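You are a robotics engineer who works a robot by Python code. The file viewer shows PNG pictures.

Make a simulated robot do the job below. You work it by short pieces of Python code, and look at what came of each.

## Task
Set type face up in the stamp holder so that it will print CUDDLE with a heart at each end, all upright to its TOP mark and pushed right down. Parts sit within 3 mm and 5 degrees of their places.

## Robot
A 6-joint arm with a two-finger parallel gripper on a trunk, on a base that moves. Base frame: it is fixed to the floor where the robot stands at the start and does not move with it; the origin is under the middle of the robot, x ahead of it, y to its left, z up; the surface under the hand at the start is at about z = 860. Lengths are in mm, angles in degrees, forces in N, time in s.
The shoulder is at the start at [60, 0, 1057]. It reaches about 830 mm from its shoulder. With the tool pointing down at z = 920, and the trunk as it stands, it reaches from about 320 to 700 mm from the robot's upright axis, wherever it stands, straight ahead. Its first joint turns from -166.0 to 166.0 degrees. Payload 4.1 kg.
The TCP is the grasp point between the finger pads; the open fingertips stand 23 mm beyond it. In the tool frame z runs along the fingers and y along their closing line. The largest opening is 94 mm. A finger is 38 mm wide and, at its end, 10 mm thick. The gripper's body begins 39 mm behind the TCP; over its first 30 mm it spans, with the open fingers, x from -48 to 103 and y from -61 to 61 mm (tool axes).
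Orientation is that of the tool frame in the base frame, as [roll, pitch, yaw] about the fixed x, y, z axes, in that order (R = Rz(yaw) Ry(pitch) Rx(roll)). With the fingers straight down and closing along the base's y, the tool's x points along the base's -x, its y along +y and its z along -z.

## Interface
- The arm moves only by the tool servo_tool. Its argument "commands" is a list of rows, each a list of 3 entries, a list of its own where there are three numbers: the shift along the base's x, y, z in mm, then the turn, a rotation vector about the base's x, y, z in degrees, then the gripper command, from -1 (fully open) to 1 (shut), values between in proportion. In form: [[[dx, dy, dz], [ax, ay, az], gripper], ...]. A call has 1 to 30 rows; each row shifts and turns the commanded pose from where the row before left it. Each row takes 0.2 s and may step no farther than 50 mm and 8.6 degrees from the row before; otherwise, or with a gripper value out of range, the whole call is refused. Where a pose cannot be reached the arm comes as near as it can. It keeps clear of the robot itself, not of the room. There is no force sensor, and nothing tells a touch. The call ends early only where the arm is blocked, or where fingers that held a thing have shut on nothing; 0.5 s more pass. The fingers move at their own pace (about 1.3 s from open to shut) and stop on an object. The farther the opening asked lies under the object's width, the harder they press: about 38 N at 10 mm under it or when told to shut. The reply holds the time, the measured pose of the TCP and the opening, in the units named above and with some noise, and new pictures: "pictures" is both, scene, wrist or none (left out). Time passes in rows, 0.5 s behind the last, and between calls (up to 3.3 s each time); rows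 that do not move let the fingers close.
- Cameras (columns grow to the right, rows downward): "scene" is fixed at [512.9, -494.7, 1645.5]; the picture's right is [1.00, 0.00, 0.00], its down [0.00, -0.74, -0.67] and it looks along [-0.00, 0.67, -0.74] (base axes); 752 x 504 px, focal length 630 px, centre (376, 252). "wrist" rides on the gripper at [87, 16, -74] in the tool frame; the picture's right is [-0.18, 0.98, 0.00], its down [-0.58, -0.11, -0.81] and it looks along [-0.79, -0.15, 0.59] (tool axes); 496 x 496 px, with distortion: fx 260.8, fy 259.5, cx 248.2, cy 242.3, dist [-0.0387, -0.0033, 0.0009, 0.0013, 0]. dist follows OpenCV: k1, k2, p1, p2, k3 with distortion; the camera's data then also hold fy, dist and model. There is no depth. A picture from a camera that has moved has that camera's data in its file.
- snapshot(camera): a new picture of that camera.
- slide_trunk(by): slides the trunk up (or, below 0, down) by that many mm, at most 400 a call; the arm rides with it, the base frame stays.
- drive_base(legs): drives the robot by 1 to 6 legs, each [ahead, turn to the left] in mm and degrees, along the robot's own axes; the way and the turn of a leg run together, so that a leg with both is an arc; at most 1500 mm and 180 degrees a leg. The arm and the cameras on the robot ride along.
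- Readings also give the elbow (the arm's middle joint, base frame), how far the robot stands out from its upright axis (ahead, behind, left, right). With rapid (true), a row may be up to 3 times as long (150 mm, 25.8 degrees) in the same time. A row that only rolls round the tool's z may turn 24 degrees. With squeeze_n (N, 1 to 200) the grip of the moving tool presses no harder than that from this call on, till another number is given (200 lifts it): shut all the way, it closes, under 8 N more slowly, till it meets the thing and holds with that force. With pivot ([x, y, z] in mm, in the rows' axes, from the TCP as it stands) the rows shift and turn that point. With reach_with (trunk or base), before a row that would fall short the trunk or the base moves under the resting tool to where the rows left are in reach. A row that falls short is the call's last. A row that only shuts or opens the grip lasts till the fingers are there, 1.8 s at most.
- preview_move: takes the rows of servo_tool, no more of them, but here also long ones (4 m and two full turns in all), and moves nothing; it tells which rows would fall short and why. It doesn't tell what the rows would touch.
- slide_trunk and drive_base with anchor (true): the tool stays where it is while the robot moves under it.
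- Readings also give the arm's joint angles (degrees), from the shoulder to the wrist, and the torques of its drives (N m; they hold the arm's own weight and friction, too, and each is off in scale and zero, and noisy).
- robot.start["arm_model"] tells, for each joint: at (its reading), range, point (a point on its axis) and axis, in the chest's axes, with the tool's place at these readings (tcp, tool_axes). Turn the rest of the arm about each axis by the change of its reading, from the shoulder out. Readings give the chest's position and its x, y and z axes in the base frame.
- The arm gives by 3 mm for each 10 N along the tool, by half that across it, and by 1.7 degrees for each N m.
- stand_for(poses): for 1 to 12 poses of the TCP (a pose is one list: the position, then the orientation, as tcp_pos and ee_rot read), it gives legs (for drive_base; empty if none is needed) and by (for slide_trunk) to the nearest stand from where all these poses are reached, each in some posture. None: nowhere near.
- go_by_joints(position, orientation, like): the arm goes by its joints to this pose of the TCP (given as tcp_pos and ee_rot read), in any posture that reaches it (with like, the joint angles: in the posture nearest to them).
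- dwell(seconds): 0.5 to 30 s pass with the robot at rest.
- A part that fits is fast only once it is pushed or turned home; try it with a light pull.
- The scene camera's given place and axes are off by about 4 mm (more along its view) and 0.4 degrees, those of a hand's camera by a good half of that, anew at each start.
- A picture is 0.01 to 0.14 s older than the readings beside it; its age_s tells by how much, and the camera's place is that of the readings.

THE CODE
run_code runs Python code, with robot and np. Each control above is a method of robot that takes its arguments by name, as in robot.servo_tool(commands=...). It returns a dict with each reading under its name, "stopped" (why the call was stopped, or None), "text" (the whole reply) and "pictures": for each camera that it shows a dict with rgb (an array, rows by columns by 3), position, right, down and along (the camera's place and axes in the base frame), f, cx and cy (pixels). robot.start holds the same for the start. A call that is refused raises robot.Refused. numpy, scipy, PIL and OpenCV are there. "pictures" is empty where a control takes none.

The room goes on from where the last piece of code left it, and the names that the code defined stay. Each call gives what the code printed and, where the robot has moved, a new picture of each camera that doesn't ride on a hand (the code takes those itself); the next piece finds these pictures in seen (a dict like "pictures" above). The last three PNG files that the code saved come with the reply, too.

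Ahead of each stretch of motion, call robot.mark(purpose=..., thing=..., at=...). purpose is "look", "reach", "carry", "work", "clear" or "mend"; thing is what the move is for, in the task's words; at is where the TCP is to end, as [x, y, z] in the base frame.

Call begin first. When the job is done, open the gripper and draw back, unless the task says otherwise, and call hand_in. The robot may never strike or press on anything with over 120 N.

Request:
begin()

```text
The code runs in /workdir/runs/start0.
clock: 0.0
tcp_pos: [352.8, -229.1, 1158.5]
ee_rot: [-179.9, 0.0, -180.0]
gripper_width: 93.7
joint angles: [38.1, -0.3, 0.0, 102.0, 0.0, 78.3, -38.1]
joint torques: [0.84, -12.97, -0.77, -8.37, -0.01, 0.02, 0.18]
elbow: [85.5, -19.2, 1367.6]
trunk travel left (down, up): [-487.0, 103.0]
robot x, y, heading: [-2.4, -0.1, -0.1]
stands out: [405.0, 255.0, 281.0, 290.0]
chest position: [0.6, -0.0, 1057.4]
chest axes: [[1.0, 0.0, 0.0], [0.0, 1.0, 0.0], [0.0, 0.0, 1.0]]
at 0 s; pictures: scene
```

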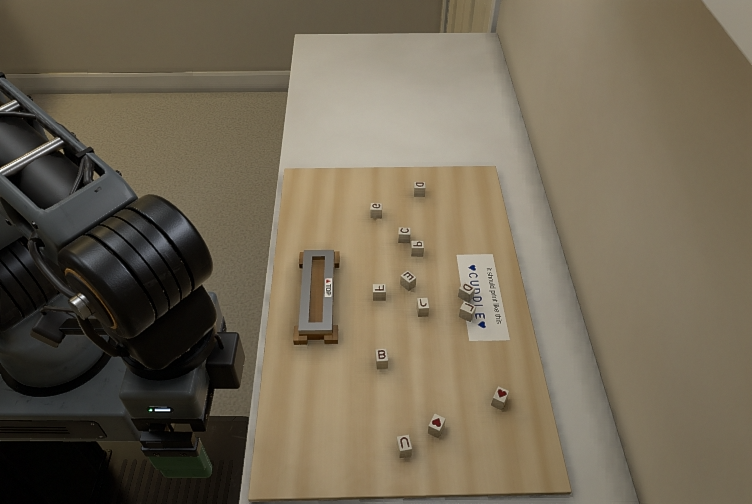

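```python
from PIL import Image
import cv2
print(robot.start.keys())
print(robot.start['text'])
print(robot.start['arm_model'])
s=robot.start['pictures']['scene']
print({k:v for k,v in s.items() if k!='rgb'})
im=Image.fromarray(s['rgb'])
im.crop((270,160,530,340)).resize((1560,1080),Image.LANCZOS).save('a.png')
im.crop((330,330,550,480)).resize((1320,900),Image.LANCZOS).save('b.png')
r=robot.snapshot(camera='wrist')
w=r['pictures']['wrist']
print({k:v for k,v in w.items() if k!='rgb'})
Image.fromarray(w['rgb']).resize((992,992),Image.LANCZOS).save('c.png')
```

```text
dict_keys(['stopped', 'text', 'clock', 'tcp_pos', 'ee_rot', 'gripper_width', 'joint angles', 'joint torques', 'elbow', 'trunk travel left (down, up)', 'robot x, y, heading', 'stands out', 'chest position', 'chest axes', 'pictures', 'arm_model'])
clock: 0.0
tcp_pos: [352.8, -229.1, 1158.5]
ee_rot: [-179.9, 0.0, -180.0]
gripper_width: 93.7
joint angles: [38.1, -0.3, 0.0, 102.0, 0.0, 78.3, -38.1]
joint torques: [0.84, -12.97, -0.77, -8.37, -0.01, 0.02, 0.18]
elbow: [85.5, -19.2, 1367.6]
trunk travel left (down, up): [-487.0, 103.0]
robot x, y, heading: [-2.4, -0.1, -0.1]
stands out: [405.0, 255.0, 281.0, 290.0]
chest position: [0.6, -0.0, 1057.4]
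chest axes: [[1.0, 0.0, 0.0], [0.0, 1.0, 0.0], [0.0, 0.0, 1.0]]
{'at': [38.09, -0.25, 0.0, 101.96, 0.0, 78.3, -38.08], 'range': [[-164.0, 164.0], [-84.0, 118.0], [0.0, 0.0], [2.0, 147.0], [-164.0, 164.0], [-115.0, 115.0], [-172.0, 172.0]], 'point': [[60.0, 0.0, -160.8], [60.0, 0.0, 0.1], [59.7, 0.2, 93.7], [87.5, -21.5, 312.4], [176.3, -91.2, 326.0], [352.8, -229.5, 279.5], [352.8, -229.5, 209.5]], 'axis': [[0.0, 0.0, -1.0], [0.6169, 0.7871, 0.0], [0.0, 0.0, 0.0], [0.6169, 0.7871, 0.0], [0.7707, -0.604, -0.2029], [0.6168, 0.7871, -0.0001], [-0.0002, 0.0, -1.0]], 'slides': [False, False, False, False, False, False, False], 'tcp': [352.8, -229.5, 102.5], 'tool_axes': [[-1.0, 0.0001, 0.0002], [0.0001, 1.0, 0.0], [-0.0002, 0.0, -1.0]]}
{'position': array([ 512.9, -494.7, 1645.5]), 'right': array([1.    , 0.0026, 0.    ]), 'down': array([ 0.0019, -0.7397, -0.6729]), 'along': array([-0.0017,  0.6729, -0.7397]), 'f': 629.7, 'cx': 376.0, 'cy': 252.0, 'age_s': 0.094}
{'position': array([ 266.5, -212.9, 1234.1]), 'right': array([ 1.835e-01,  9.830e-01, -7.000e-04]), 'down': array([ 0.5817, -0.1079,  0.8062]), 'along': array([ 0.7925, -0.1483, -0.5916]), 'f': 260.8, 'cx': 248.2, 'cy': 242.3, 'fy': 259.5, 'dist': array([-0.0387, -0.0033,  0.0009,  0.0013,  0.    ]), 'model': 'radial', 'age_s': 0.076}
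at 0 s; pictures: a.png, b.png, c.png
```

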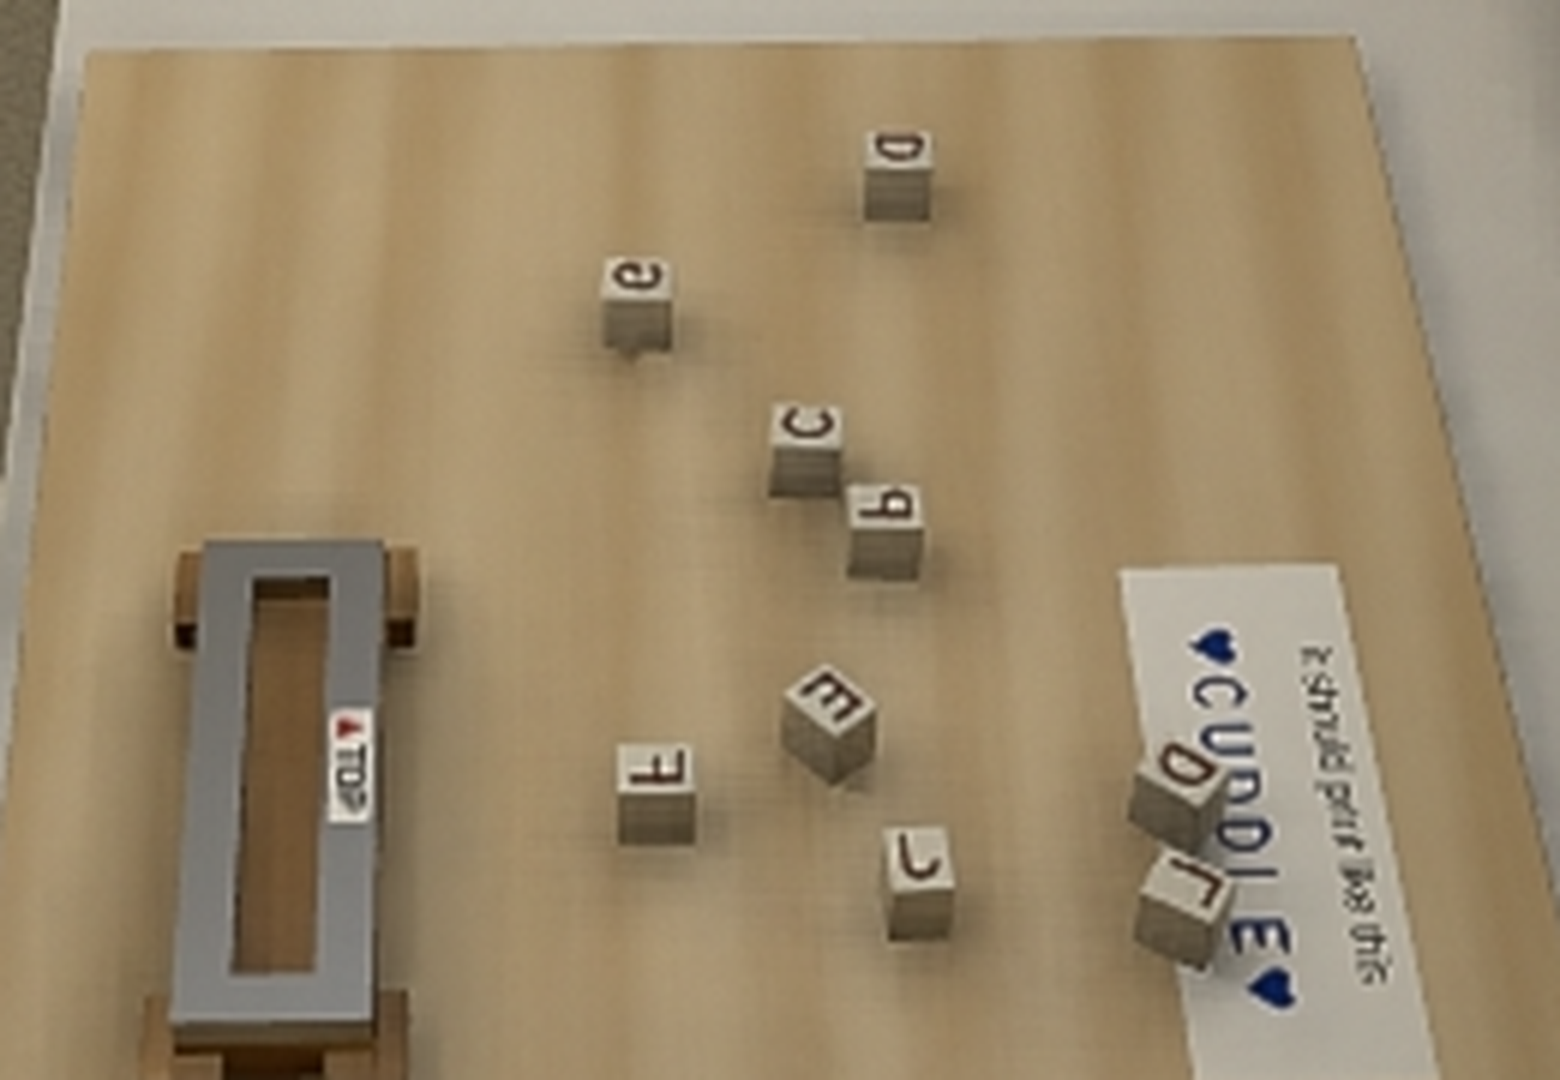

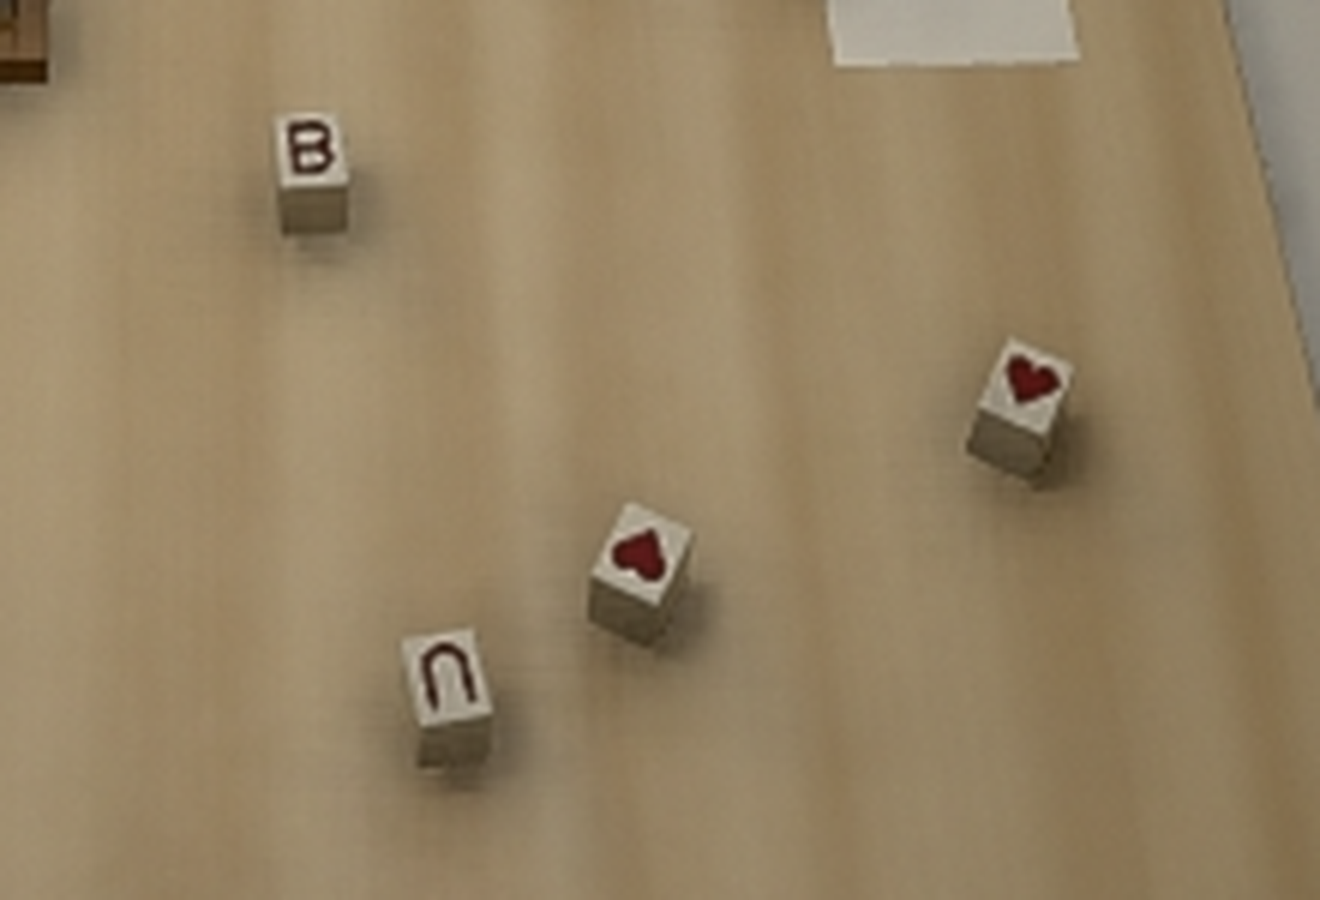

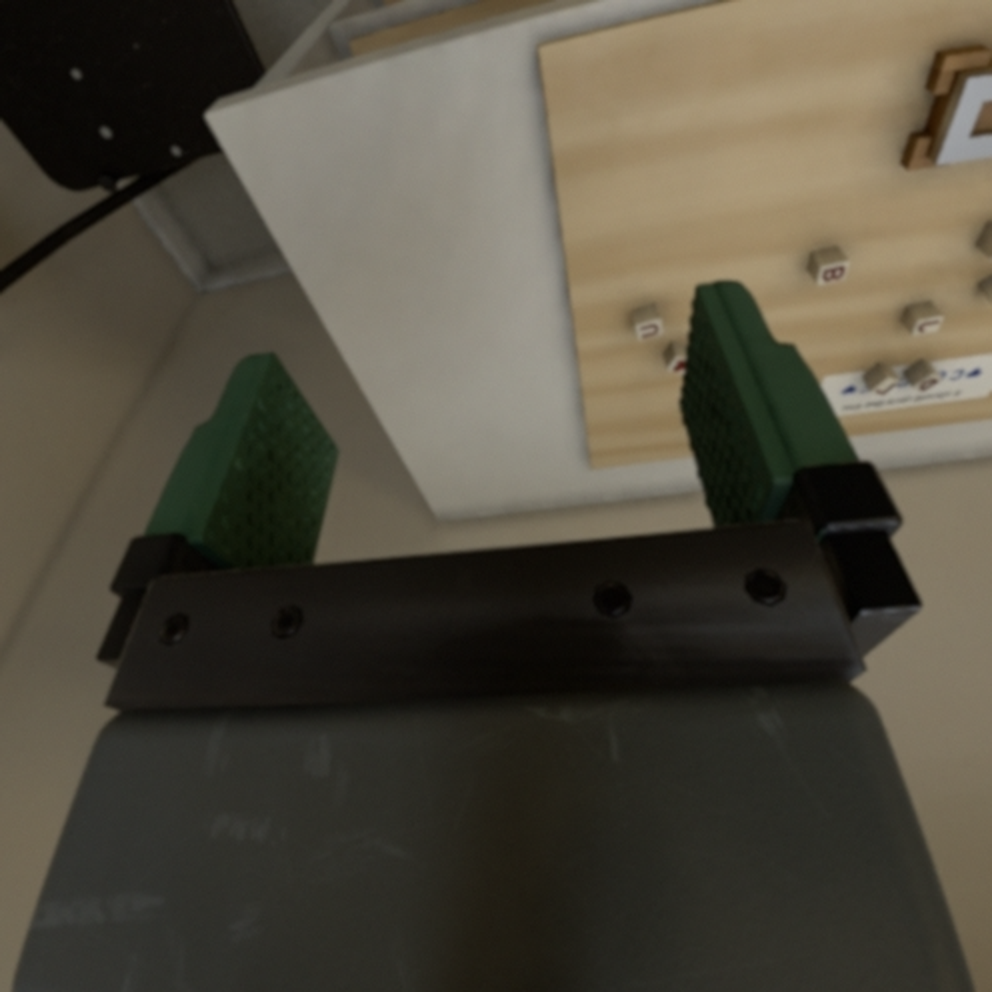

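```python
def avg(cam,n=12):
    L=[];
    for i in range(n):
        r=robot.snapshot(camera=cam); p=r['pictures'][cam]; L.append(p['rgb'].astype(np.float32))
    p=dict(p); p['rgb']=np.mean(L,0); p['std']=np.std(L,0).mean()
    return p,r
S0,r=avg('scene',16)
print(S0['std'], r['text'])
def proj(c,P):
    P=np.asarray(P,float); d=P-c['position']
    x=d@c['right']; y=d@c['down']; z=d@c['along']
    x=x/z;y=y/z
    if 'dist' in c:
        k1,k2,p1,p2,k3=c['dist']; r2=x*x+y*y; f=1+k1*r2+k2*r2**2+k3*r2**3
        x,y=x*f+2*p1*x*y+p2*(r2+2*x*x), y*f+p1*(r2+2*y*y)+2*p2*x*y
    return np.stack([c['cx']+c['f']*x, c['cy']+c.get('fy',c['f'])*y],-1)
def ray(c,u,v):
    x=(u-c['cx'])/c['f']; y=(v-c['cy'])/c.get('fy',c['f'])
    if 'dist' in c:
        k1,k2,p1,p2,k3=c['dist']; x0,y0=x,y
        for i in range(20):
            r2=x*x+y*y; f=1+k1*r2+k2*r2**2+k3*r2**3
            x,y=(x0-(2*p1*x*y+p2*(r2+2*x*x)))/f,(y0-(p1*(r2+2*y*y)+2*p2*x*y))/f
    return c['along']+x*c['right']+y*c['down']
def bp(c,u,v,z):
    d=ray(c,u,v); return c['position']+d*(z-c['position'][2])/d[2]
def ortho(c,x0,x1,y0,y1,z,s=4,grid=None):
    # view from robot: up=+x, right=-y
    W=int((y1-y0)*s);H=int((x1-x0)*s)
    jj,ii=np.meshgrid(np.arange(W),np.arange(H))
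    P=np.stack([x1-ii/s,y1-jj/s,np.full(jj.shape,z,float)],-1)
    uv=proj(c,P).astype(np.float32)
    o=cv2.remap(np.asarray(c['rgb'],np.float32),uv[...,0],uv[...,1],cv2.INTER_CUBIC)
    o=np.ascontiguousarray(np.clip(o,0,255).astype(np.uint8))
    if grid:
        for x in np.arange(np.ceil(x0/grid)*grid,x1,grid):
            i=int((x1-x)*s); cv2.line(o,(0,i),(12,i),(255,0,0),1); cv2.putText(o,'%d'%x,(14,i+4),0,0.4,(255,0,0),1)
        for y in np.arange(np.ceil(y0/grid)*grid,y1,grid):
            j=int((y1-y)*s); cv2.line(o,(j,0),(j,12),(255,0,0),1); cv2.putText(o,'%d'%y,(j-12,24),0,0.4,(255,0,0),1)
    return o
def crop(c,box,k,name):
    im=Image.fromarray(np.clip(c['rgb'],0,255).astype(np.uint8)).crop(box)
    im.resize((im.width*k,im.height*k),Image.BICUBIC).save(name)
Image.fromarray(ortho(S0,360,720,-170,380,890,3,20)).save('a.png')
crop(S0,(280,240,360,355),10,'b.png')
W0,r=avg('wrist',12)
crop(W0,(296,0,496,220),5,'c.png')
```

```text
0.73037535 taken
at 0 s; pictures: a.png, b.png, c.png
```

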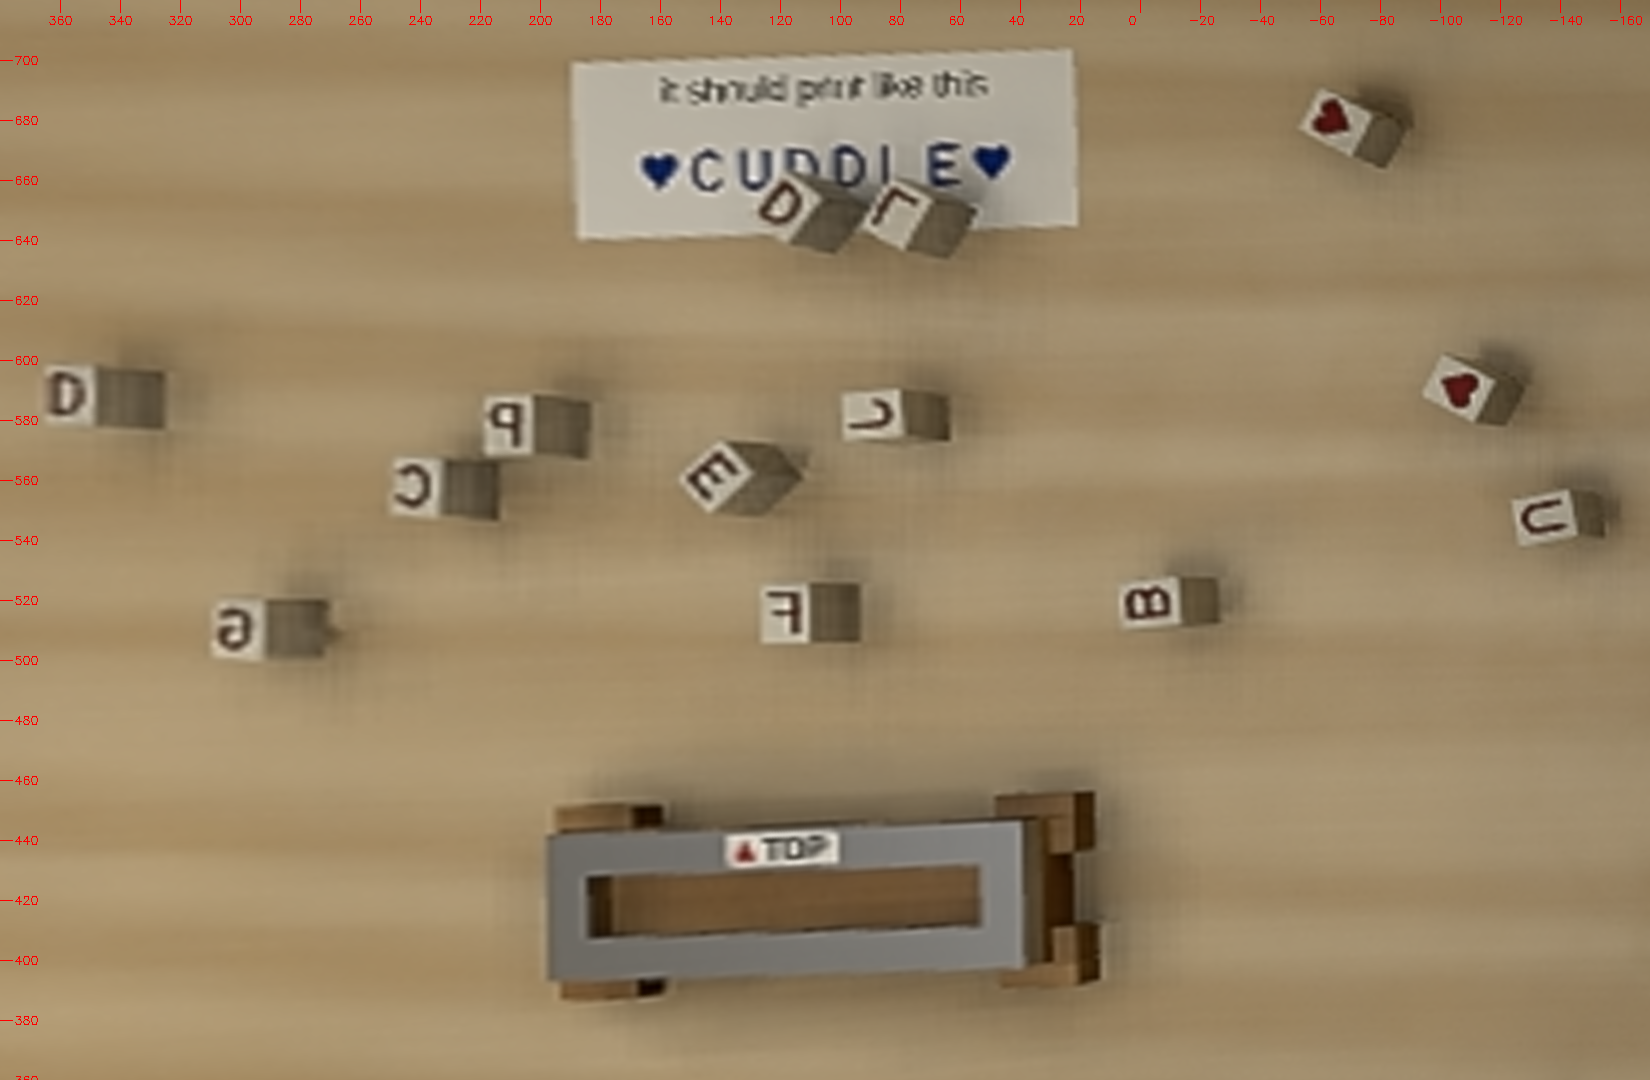

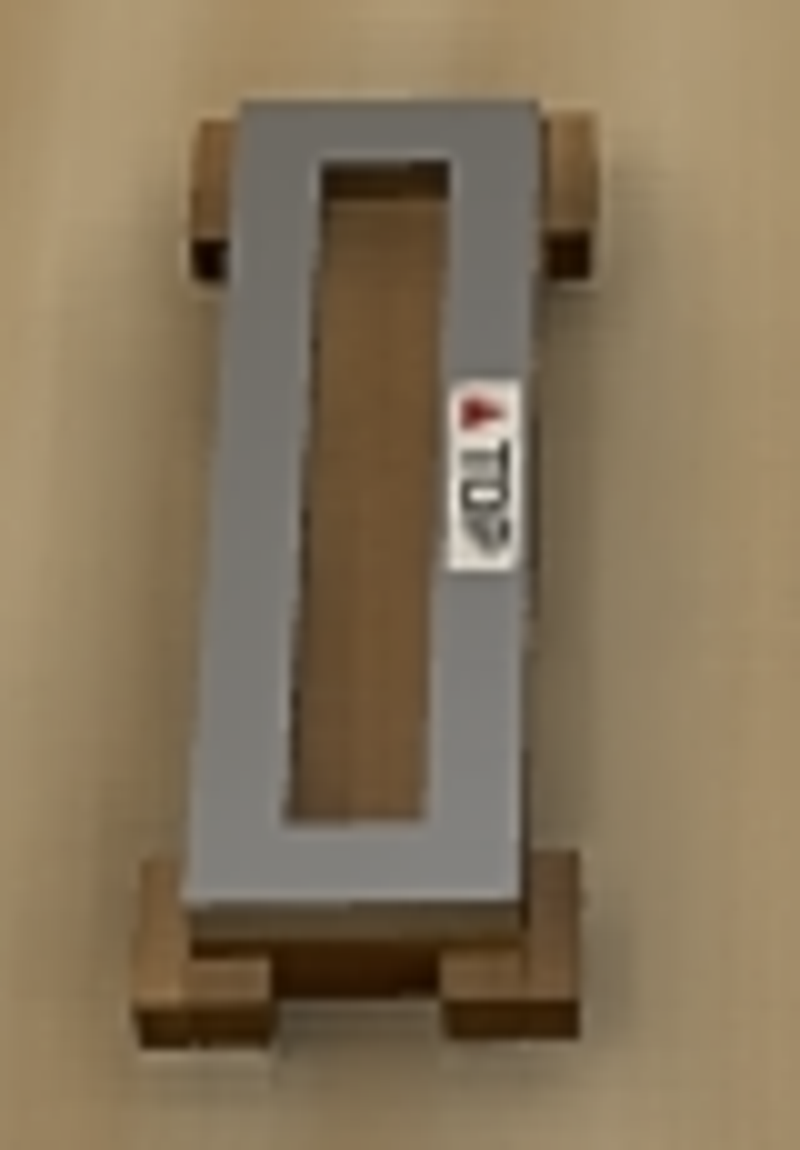

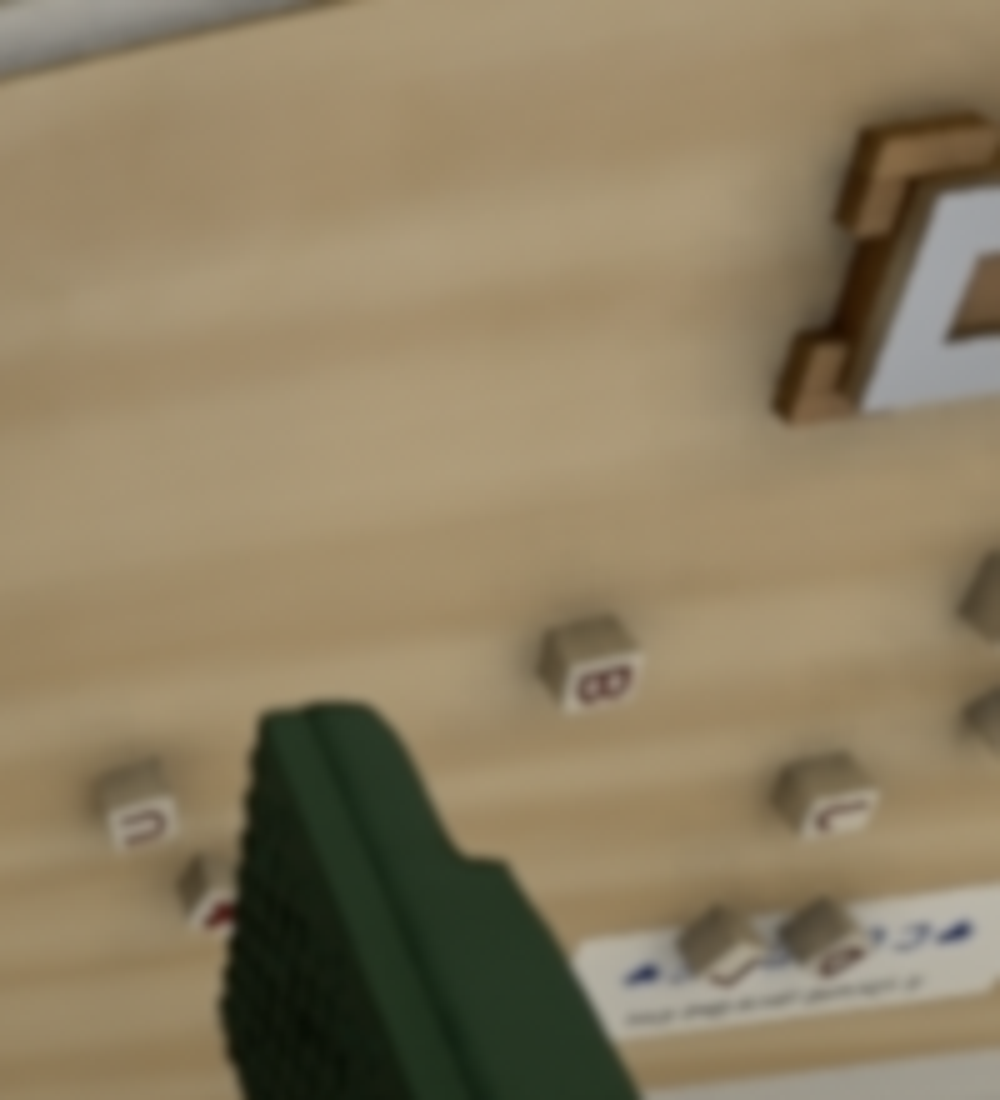

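```python
def tri(obs):
    A=np.zeros((3,3));b=np.zeros(3)
    for c,(u,v) in obs:
        d=ray(c,u,v);d=d/np.linalg.norm(d);M=np.eye(3)-np.outer(d,d);A+=M;b+=M@c['position']
    P=np.linalg.solve(A,b)
    return P,[np.round(proj(c,P)-np.array(uv),1) for c,uv in obs]
def so(j,i): return proj(S0,[720-i/3,380-j/3,890])
def wc(j,i): return (296+(j+.5)/5-.5,(i+.5)/5-.5)
def sb(j,i): return (280+(j+.5)/10-.5,240+(i+.5)/10-.5)
for n,a,b in [('B',so(1149,602),wc(604,683)),('U',so(1544,518),wc(143,824)),('J',so(872,414),wc(840,812)),('D',so(781,204),wc(839,958)),
  ('hold near -x',sb(186,903),wc(938,193)),('hold near +x',sb(520,899),wc(862,412)),('slot -x',sb(285,825),wc(980,255)),('slot +x',sb(427,822),wc(945,344)),
  ('brk +x top',sb(580,998),wc(793,422)),('brk +x bot',sb(579,1037),wc(774,404)),
  ('board',(249,497),(269.5,23.5)),('board2',(570,491),(295,233))]:
    P,e=tri([(S0,a),(W0,b)]);print(n,P.round(1),e)
Image.fromarray(ortho(S0,530,700,-160,-40,890,7,10)).save('a.png')
Image.fromarray(ortho(S0,530,700,40,260,890,7,10)).save('b.png')
```

```text
B [519.1  -4.3 885.5] [array([-0.2,  2.5]), array([2.5, 0.6])]
U [ 546.2 -138.   888.5] [array([-0.9,  3. ]), array([2.2, 0.9])]
J [582.8  90.6 882.9] [array([0.2, 2.2]), array([2.3, 0.5])]
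D [653.2 120.4 883.5] [array([0.3, 2.3]), array([2.2, 0.5])]
hold near -x [397.6  37.2 884.9] [array([-0. ,  2.9]), array([4.2, 0.4])]
hold near +x [446.6  37.9 886.6] [array([0. , 2.4]), array([3.1, 0.4])]
slot -x [411.4  50.9 887. ] [array([0.1, 2.3]), array([3.3, 0.3])]
slot +x [432.2  52.4 885.7] [array([0.1, 2.3]), array([3.1, 0.3])]
brk +x top [454.8  31.1 871.2] [array([-0.1,  2.3]), array([2.9, 0.5])]
brk +x bot [454.2  30.6 861.5] [array([-0.1,  2.4]), array([2.9, 0.5])]
board [ 353.6 -201.5  872. ] [array([-2.7,  3.2]), array([3.5, 2.7])]
board2 [ 752.9 -189.8  861.8] [array([-0.7,  3.6]), array([1.8, 0.8])]
at 0 s; pictures: a.png, b.png
```

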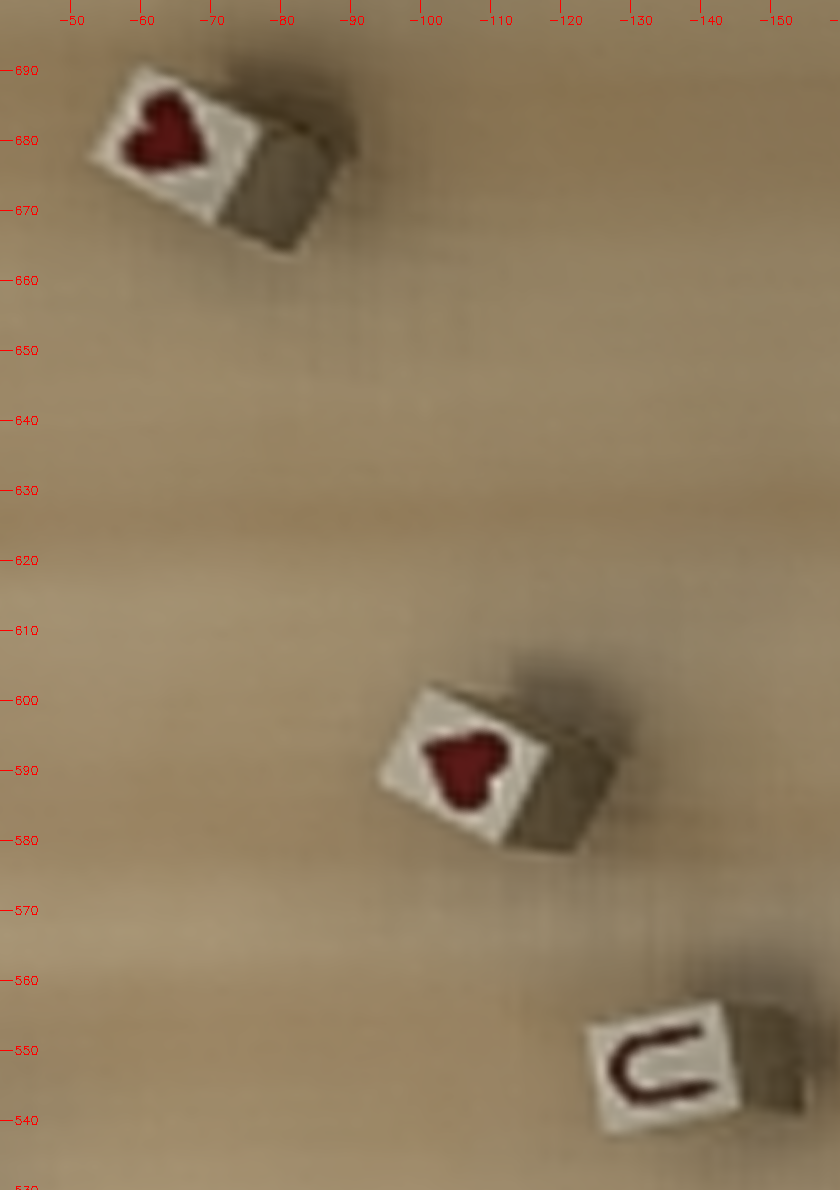

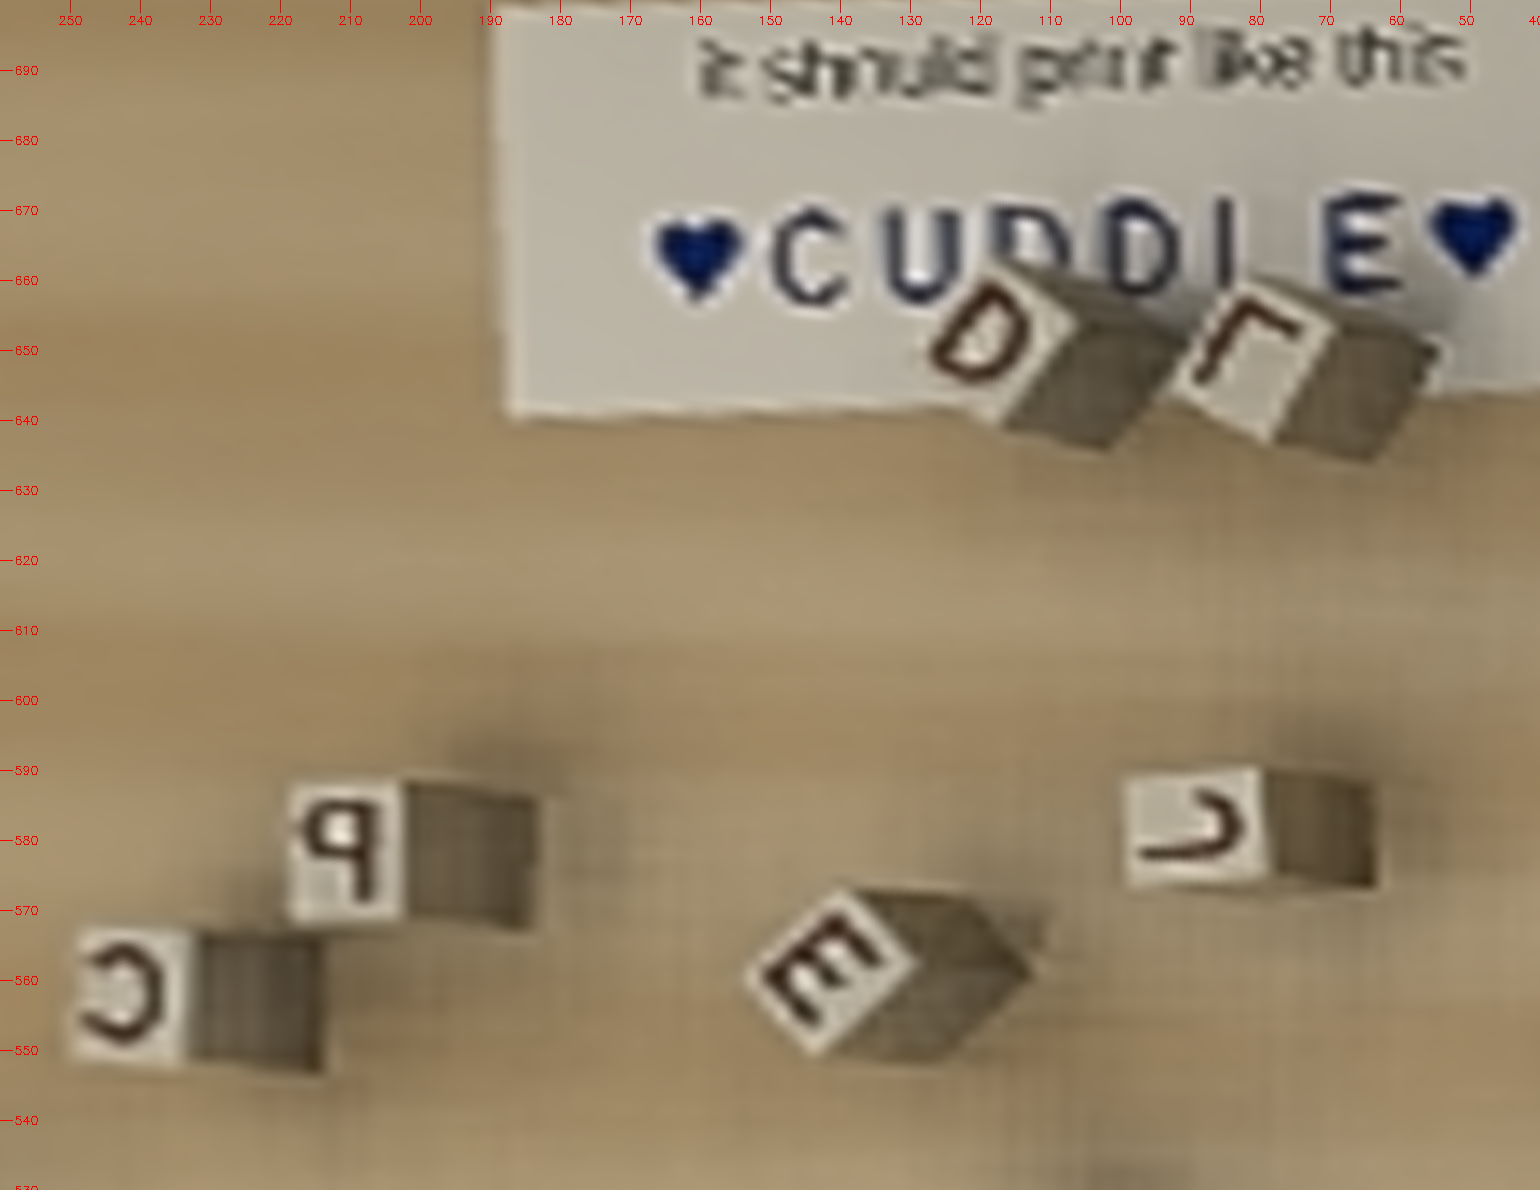

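```python
from scipy.spatial.transform import Rotation as Rot
def Rof(e): return Rot.from_euler('xyz',e,degrees=True).as_matrix()
p0=np.array(robot.start['tcp_pos']);R0=Rof(robot.start['ee_rot'])
WT=dict(W0)
WT['position']=R0.T@(W0['position']-p0)
for k in('right','down','along'): WT[k]=R0.T@W0[k]
print({k:v for k,v in WT.items() if k!='rgb'})
def plane_view(c,O,U,V,ur,vr,s=10,gain=1,grid=10):
    jj,ii=np.meshgrid(np.arange(int((ur[1]-ur[0])*s)),np.arange(int((vr[1]-vr[0])*s)))
    P=np.array(O,float)+(ur[0]+jj/s)[...,None]*np.array(U,float)+(vr[0]+ii/s)[...,None]*np.array(V,float)
    uv=proj(c,P).astype(np.float32)
    o=cv2.remap(np.asarray(c['rgb'],np.float32),uv[...,0],uv[...,1],cv2.INTER_CUBIC)
    o=np.ascontiguousarray(np.clip(o*gain,0,255).astype(np.uint8))
    if grid:
        for u in np.arange(np.ceil(ur[0]/grid)*grid,ur[1],grid):
            j=int((u-ur[0])*s); cv2.putText(o,'%d'%u,(j-8,12),0,0.4,(255,0,0),1)
            for v in np.arange(np.ceil(vr[0]/grid)*grid,vr[1],grid):
                i=int((v-vr[0])*s); cv2.drawMarker(o,(j,i),(255,0,0),0,6,1)
        for v in np.arange(np.ceil(vr[0]/grid)*grid,vr[1],grid):
            cv2.putText(o,'%d'%v,(2,int((v-vr[0])*s)+4),0,0.4,(255,0,0),1)
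    return o
a=plane_view(WT,[0,-47,0],[1,0,0],[0,0,1],(-40,40),(-40,40),9,2.2)
b=plane_view(WT,[0,47,0],[1,0,0],[0,0,1],(-40,40),(-40,40),9,2.2)
Image.fromarray(np.hstack([a,b])).save('a.png')
S1=dict(S0);S1['rgb']=S0['rgb']*2.2
crop(S1,(110,320,260,500),6,'b.png')
Image.fromarray(ortho(S0,490,620,260,380,890,8,10)).save('c.png')
```

```text
{'position': array([ 86.3       ,  16.0680285 , -75.62815917]), 'right': array([-0.1835    ,  0.98299972, -0.00101566]), 'down': array([-0.5817    , -0.10930692, -0.80601045]), 'along': array([-0.7925    , -0.14726724,  0.59185793]), 'f': 260.8, 'cx': 248.2, 'cy': 242.3, 'fy': 259.5, 'dist': array([-0.0387, -0.0033,  0.0009,  0.0013,  0.    ]), 'model': 'radial', 'age_s': 0.076, 'std': np.float32(2.7575934)}
at 0 s; pictures: a.png, b.png, c.png
```

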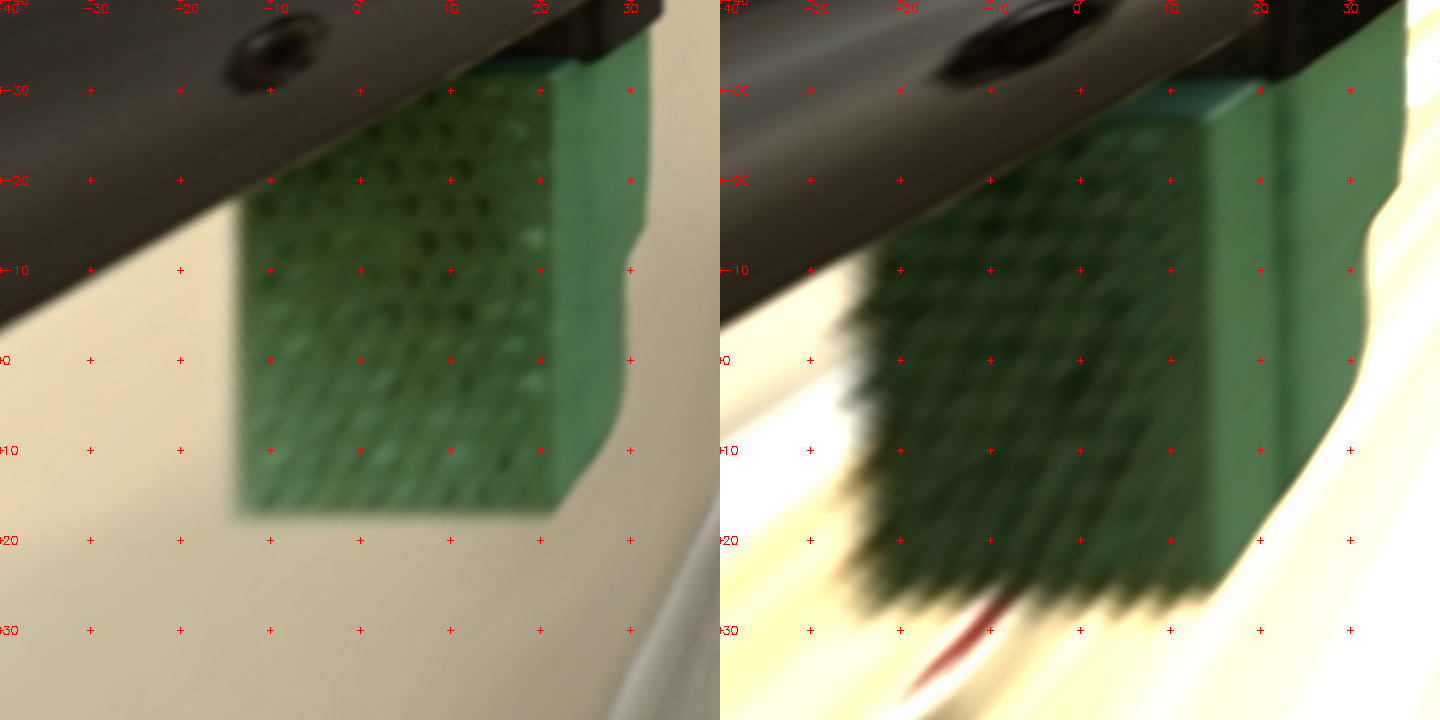

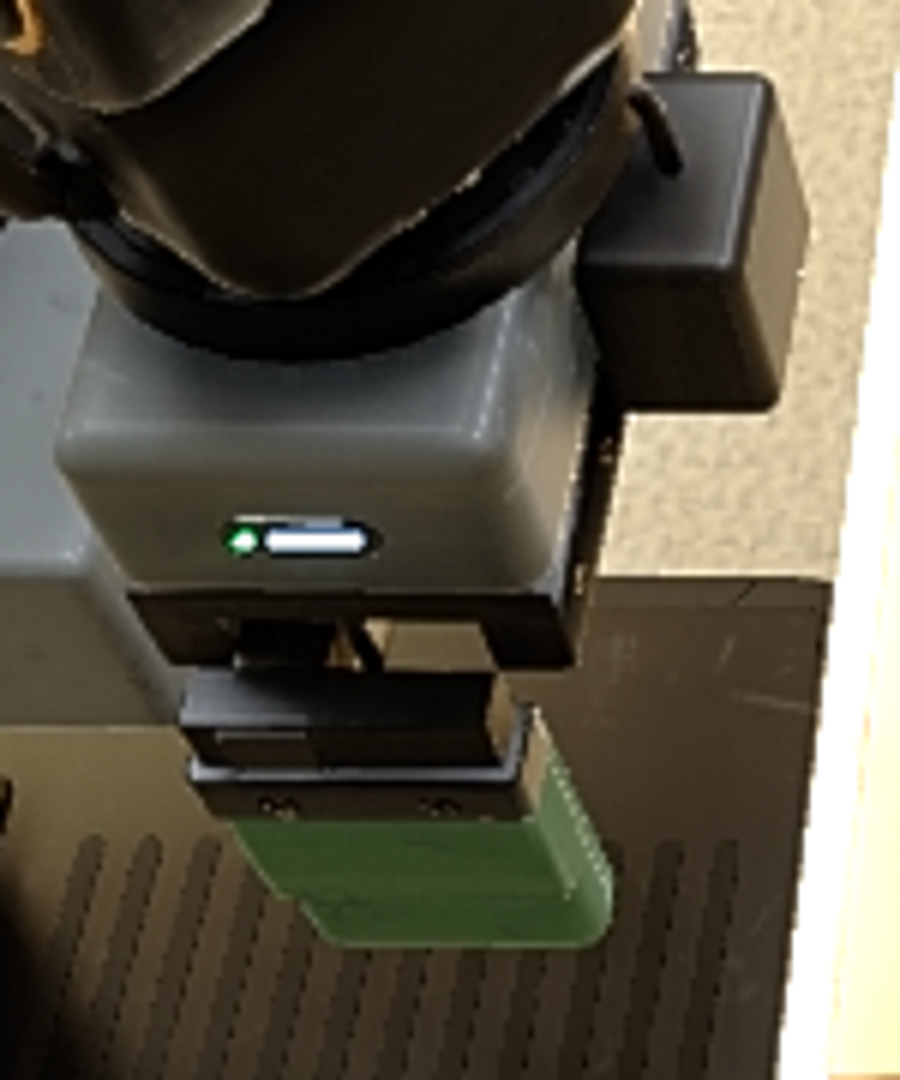

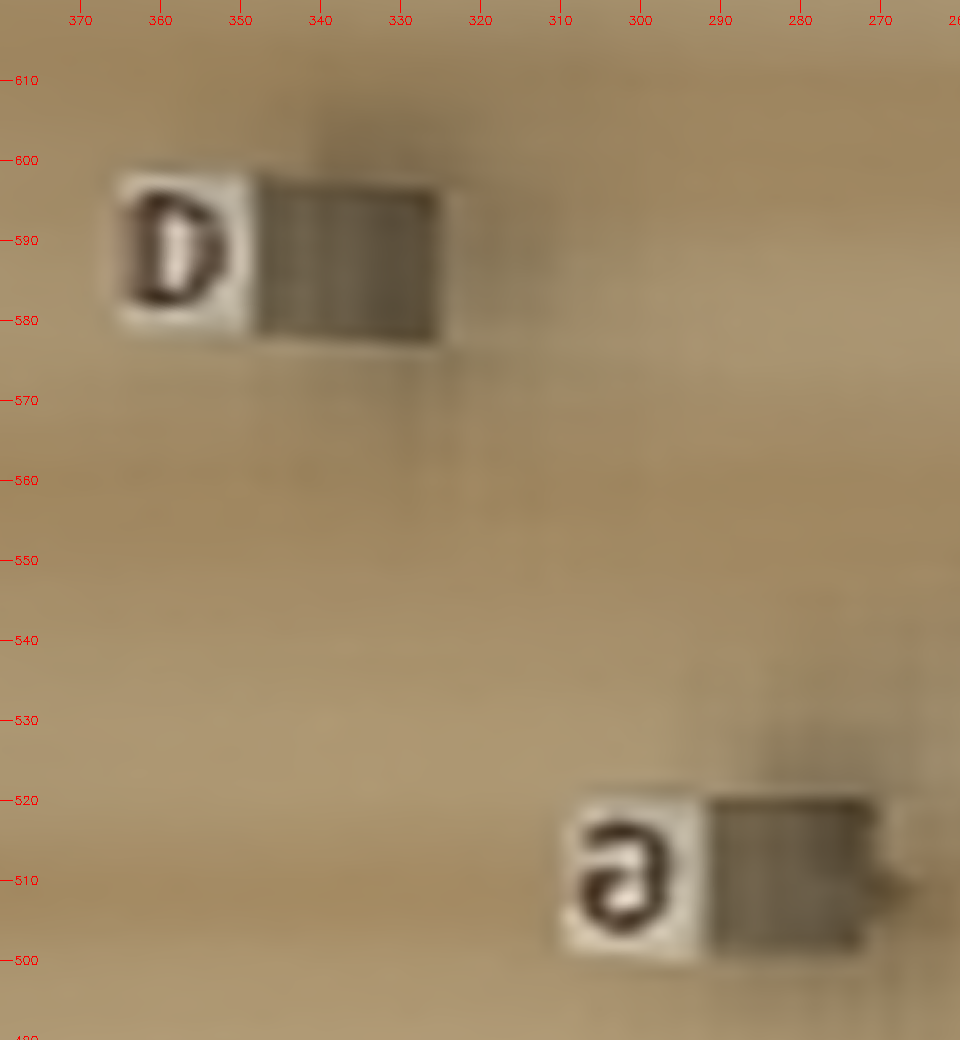

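```python
def Rz(a): return Rot.from_euler('z',a,degrees=True).as_matrix()
RD=np.diag([-1.,1,-1])
def G(w): return float(np.clip(1-2*w/94,-1,1))
cmd={'p':np.array([352.8,-229.3,1159.3]),'psi':0.0,'g':-1.0}
LOG=[];VIEWS=[]
def psi_of(r):
    R=Rof(r['ee_rot']); return np.degrees(np.arctan2(-R[1,0],-R[0,0]))
def rows_from(pts):
    rows=[];p=cmd['p'].copy();a=cmd['psi']
    for q,b,g in pts:
        rows.append([[float(v) for v in (np.array(q)-p)],[0,0,float(b-a)],float(g)]);p=np.array(q,float);a=b
    return rows
def send(pts,**kw):
    rows=rows_from(pts)
    r=robot.servo_tool(commands=rows,**kw)
    cmd['p']=np.array(pts[-1][0],float);cmd['psi']=pts[-1][1];cmd['g']=pts[-1][2]
    LOG.append((dict(cmd),r))
    print('n',len(rows),'cmd',cmd['p'].round(2),round(cmd['psi'],2),'| got',r['tcp_pos'],r['ee_rot'],'psi %.2f'%psi_of(r),'w',r['gripper_width'],'stopped',r['stopped'],'t',r['clock'])
    print('   tq',r['joint torques'],'chest',r['chest position'])
    return r
def ss(t): t=np.clip(t,0,1); return t*t*(3-2*t)
def timed(f,g0,g1,vmax=40,wmax=8.3,nmin=2,gspan=(0,1)):
    # f(s)->(p,psi); resample with eased pace within row limits
    s=np.linspace(0,1,600);Q=[f(t) for t in s];P=np.array([q[0] for q in Q]);A=np.array([q[1] for q in Q])
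    c=np.r_[0,np.cumsum(np.maximum(np.linalg.norm(np.diff(P,axis=0),axis=1)/vmax,np.abs(np.diff(A))/wmax))]
    for n in range(nmin,60):
        w=np.ones(n)
        if n>=3: w[0]=w[-1]=0.4
        if n>=6: w[1]=w[-2]=0.8
        if w.sum()>=c[-1]: break
    t=np.cumsum(w)/w.sum()*c[-1]; out=[]
    for i,ti in enumerate(t):
        si=np.interp(ti,c,s) if i<n-1 else 1.0
        p,a=f(si); k=np.clip(((i+1)/n-gspan[0])/(gspan[1]-gspan[0]),0,1)
        out.append((p,a,g0+(g1-g0)*k))
    return out
def line(p,psi=None,g=None,vmax=40,nmin=2):
    p0=cmd['p'].copy();a0=cmd['psi'];p=np.array(p,float)
    psi=a0 if psi is None else psi; g=cmd['g'] if g is None else g
    return timed(lambda s:(p0+(p-p0)*s,a0+(psi-a0)*s),cmd['g'],g,vmax,nmin=nmin)
def look(tag,n=10):
    L=[];Ps=[]
    for i in range(n):
        p=robot.snapshot(camera='wrist')['pictures']['wrist'];L.append(p['rgb'].astype(np.float32));Ps.append(np.r_[p['position'],p['right'],p['down'],p['along']])
    p=dict(p);p['rgb']=np.mean(L,0);Ps=np.array(Ps);m=Ps.mean(0)
    p['position'],p['right'],p['down'],p['along']=m[:3],m[3:6],m[6:9],m[9:]
    p['tag']=tag;p['cmd']=dict(cmd);p['r']=LOG[-1][1];VIEWS.append(p)
    R=Rof(p['r']['ee_rot'])
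    print('view',len(VIEWS)-1,tag,'cam in tool',(R.T@(p['position']-np.array(p['r']['tcp_pos']))).round(2),'sd',Ps[:,:3].std(0).round(2))
    return p
def tcp_for(xy,psi,c=12.0):
    a=np.radians(180+psi); return np.array(xy,float)-c*np.array([np.cos(a),np.sin(a)])
t=tcp_for((590,-106),-27)
pts=line([t[0],t[1],965],-27,G(36))
print(robot.preview_move(commands=rows_from(pts))['text'])
robot.mark(purpose='reach',thing='first heart type',at=[float(t[0]),float(t[1]),899])
r=send(pts)
v=look('h2 high')
crop(v,(0,0,496,330),3,'a.png')
```

```text
every row is in reach
n 11 cmd [ 600.69 -111.45  965.  ] -27.0 | got [601.2, -111.6, 966.2] [-179.9, 0.0, 152.9] psi -27.10 w 36.3 stopped None t 2.8
   tq [0.97, -26.7, -1.01, -7.76, 0.04, -0.09, 0.07] chest [0.5, -0.0, 1057.4]
view 0 h2 high cam in tool [ 86.96  16.37 -72.63] sd [0. 0. 0.]
at 3 s; pictures: scene, a.png
```

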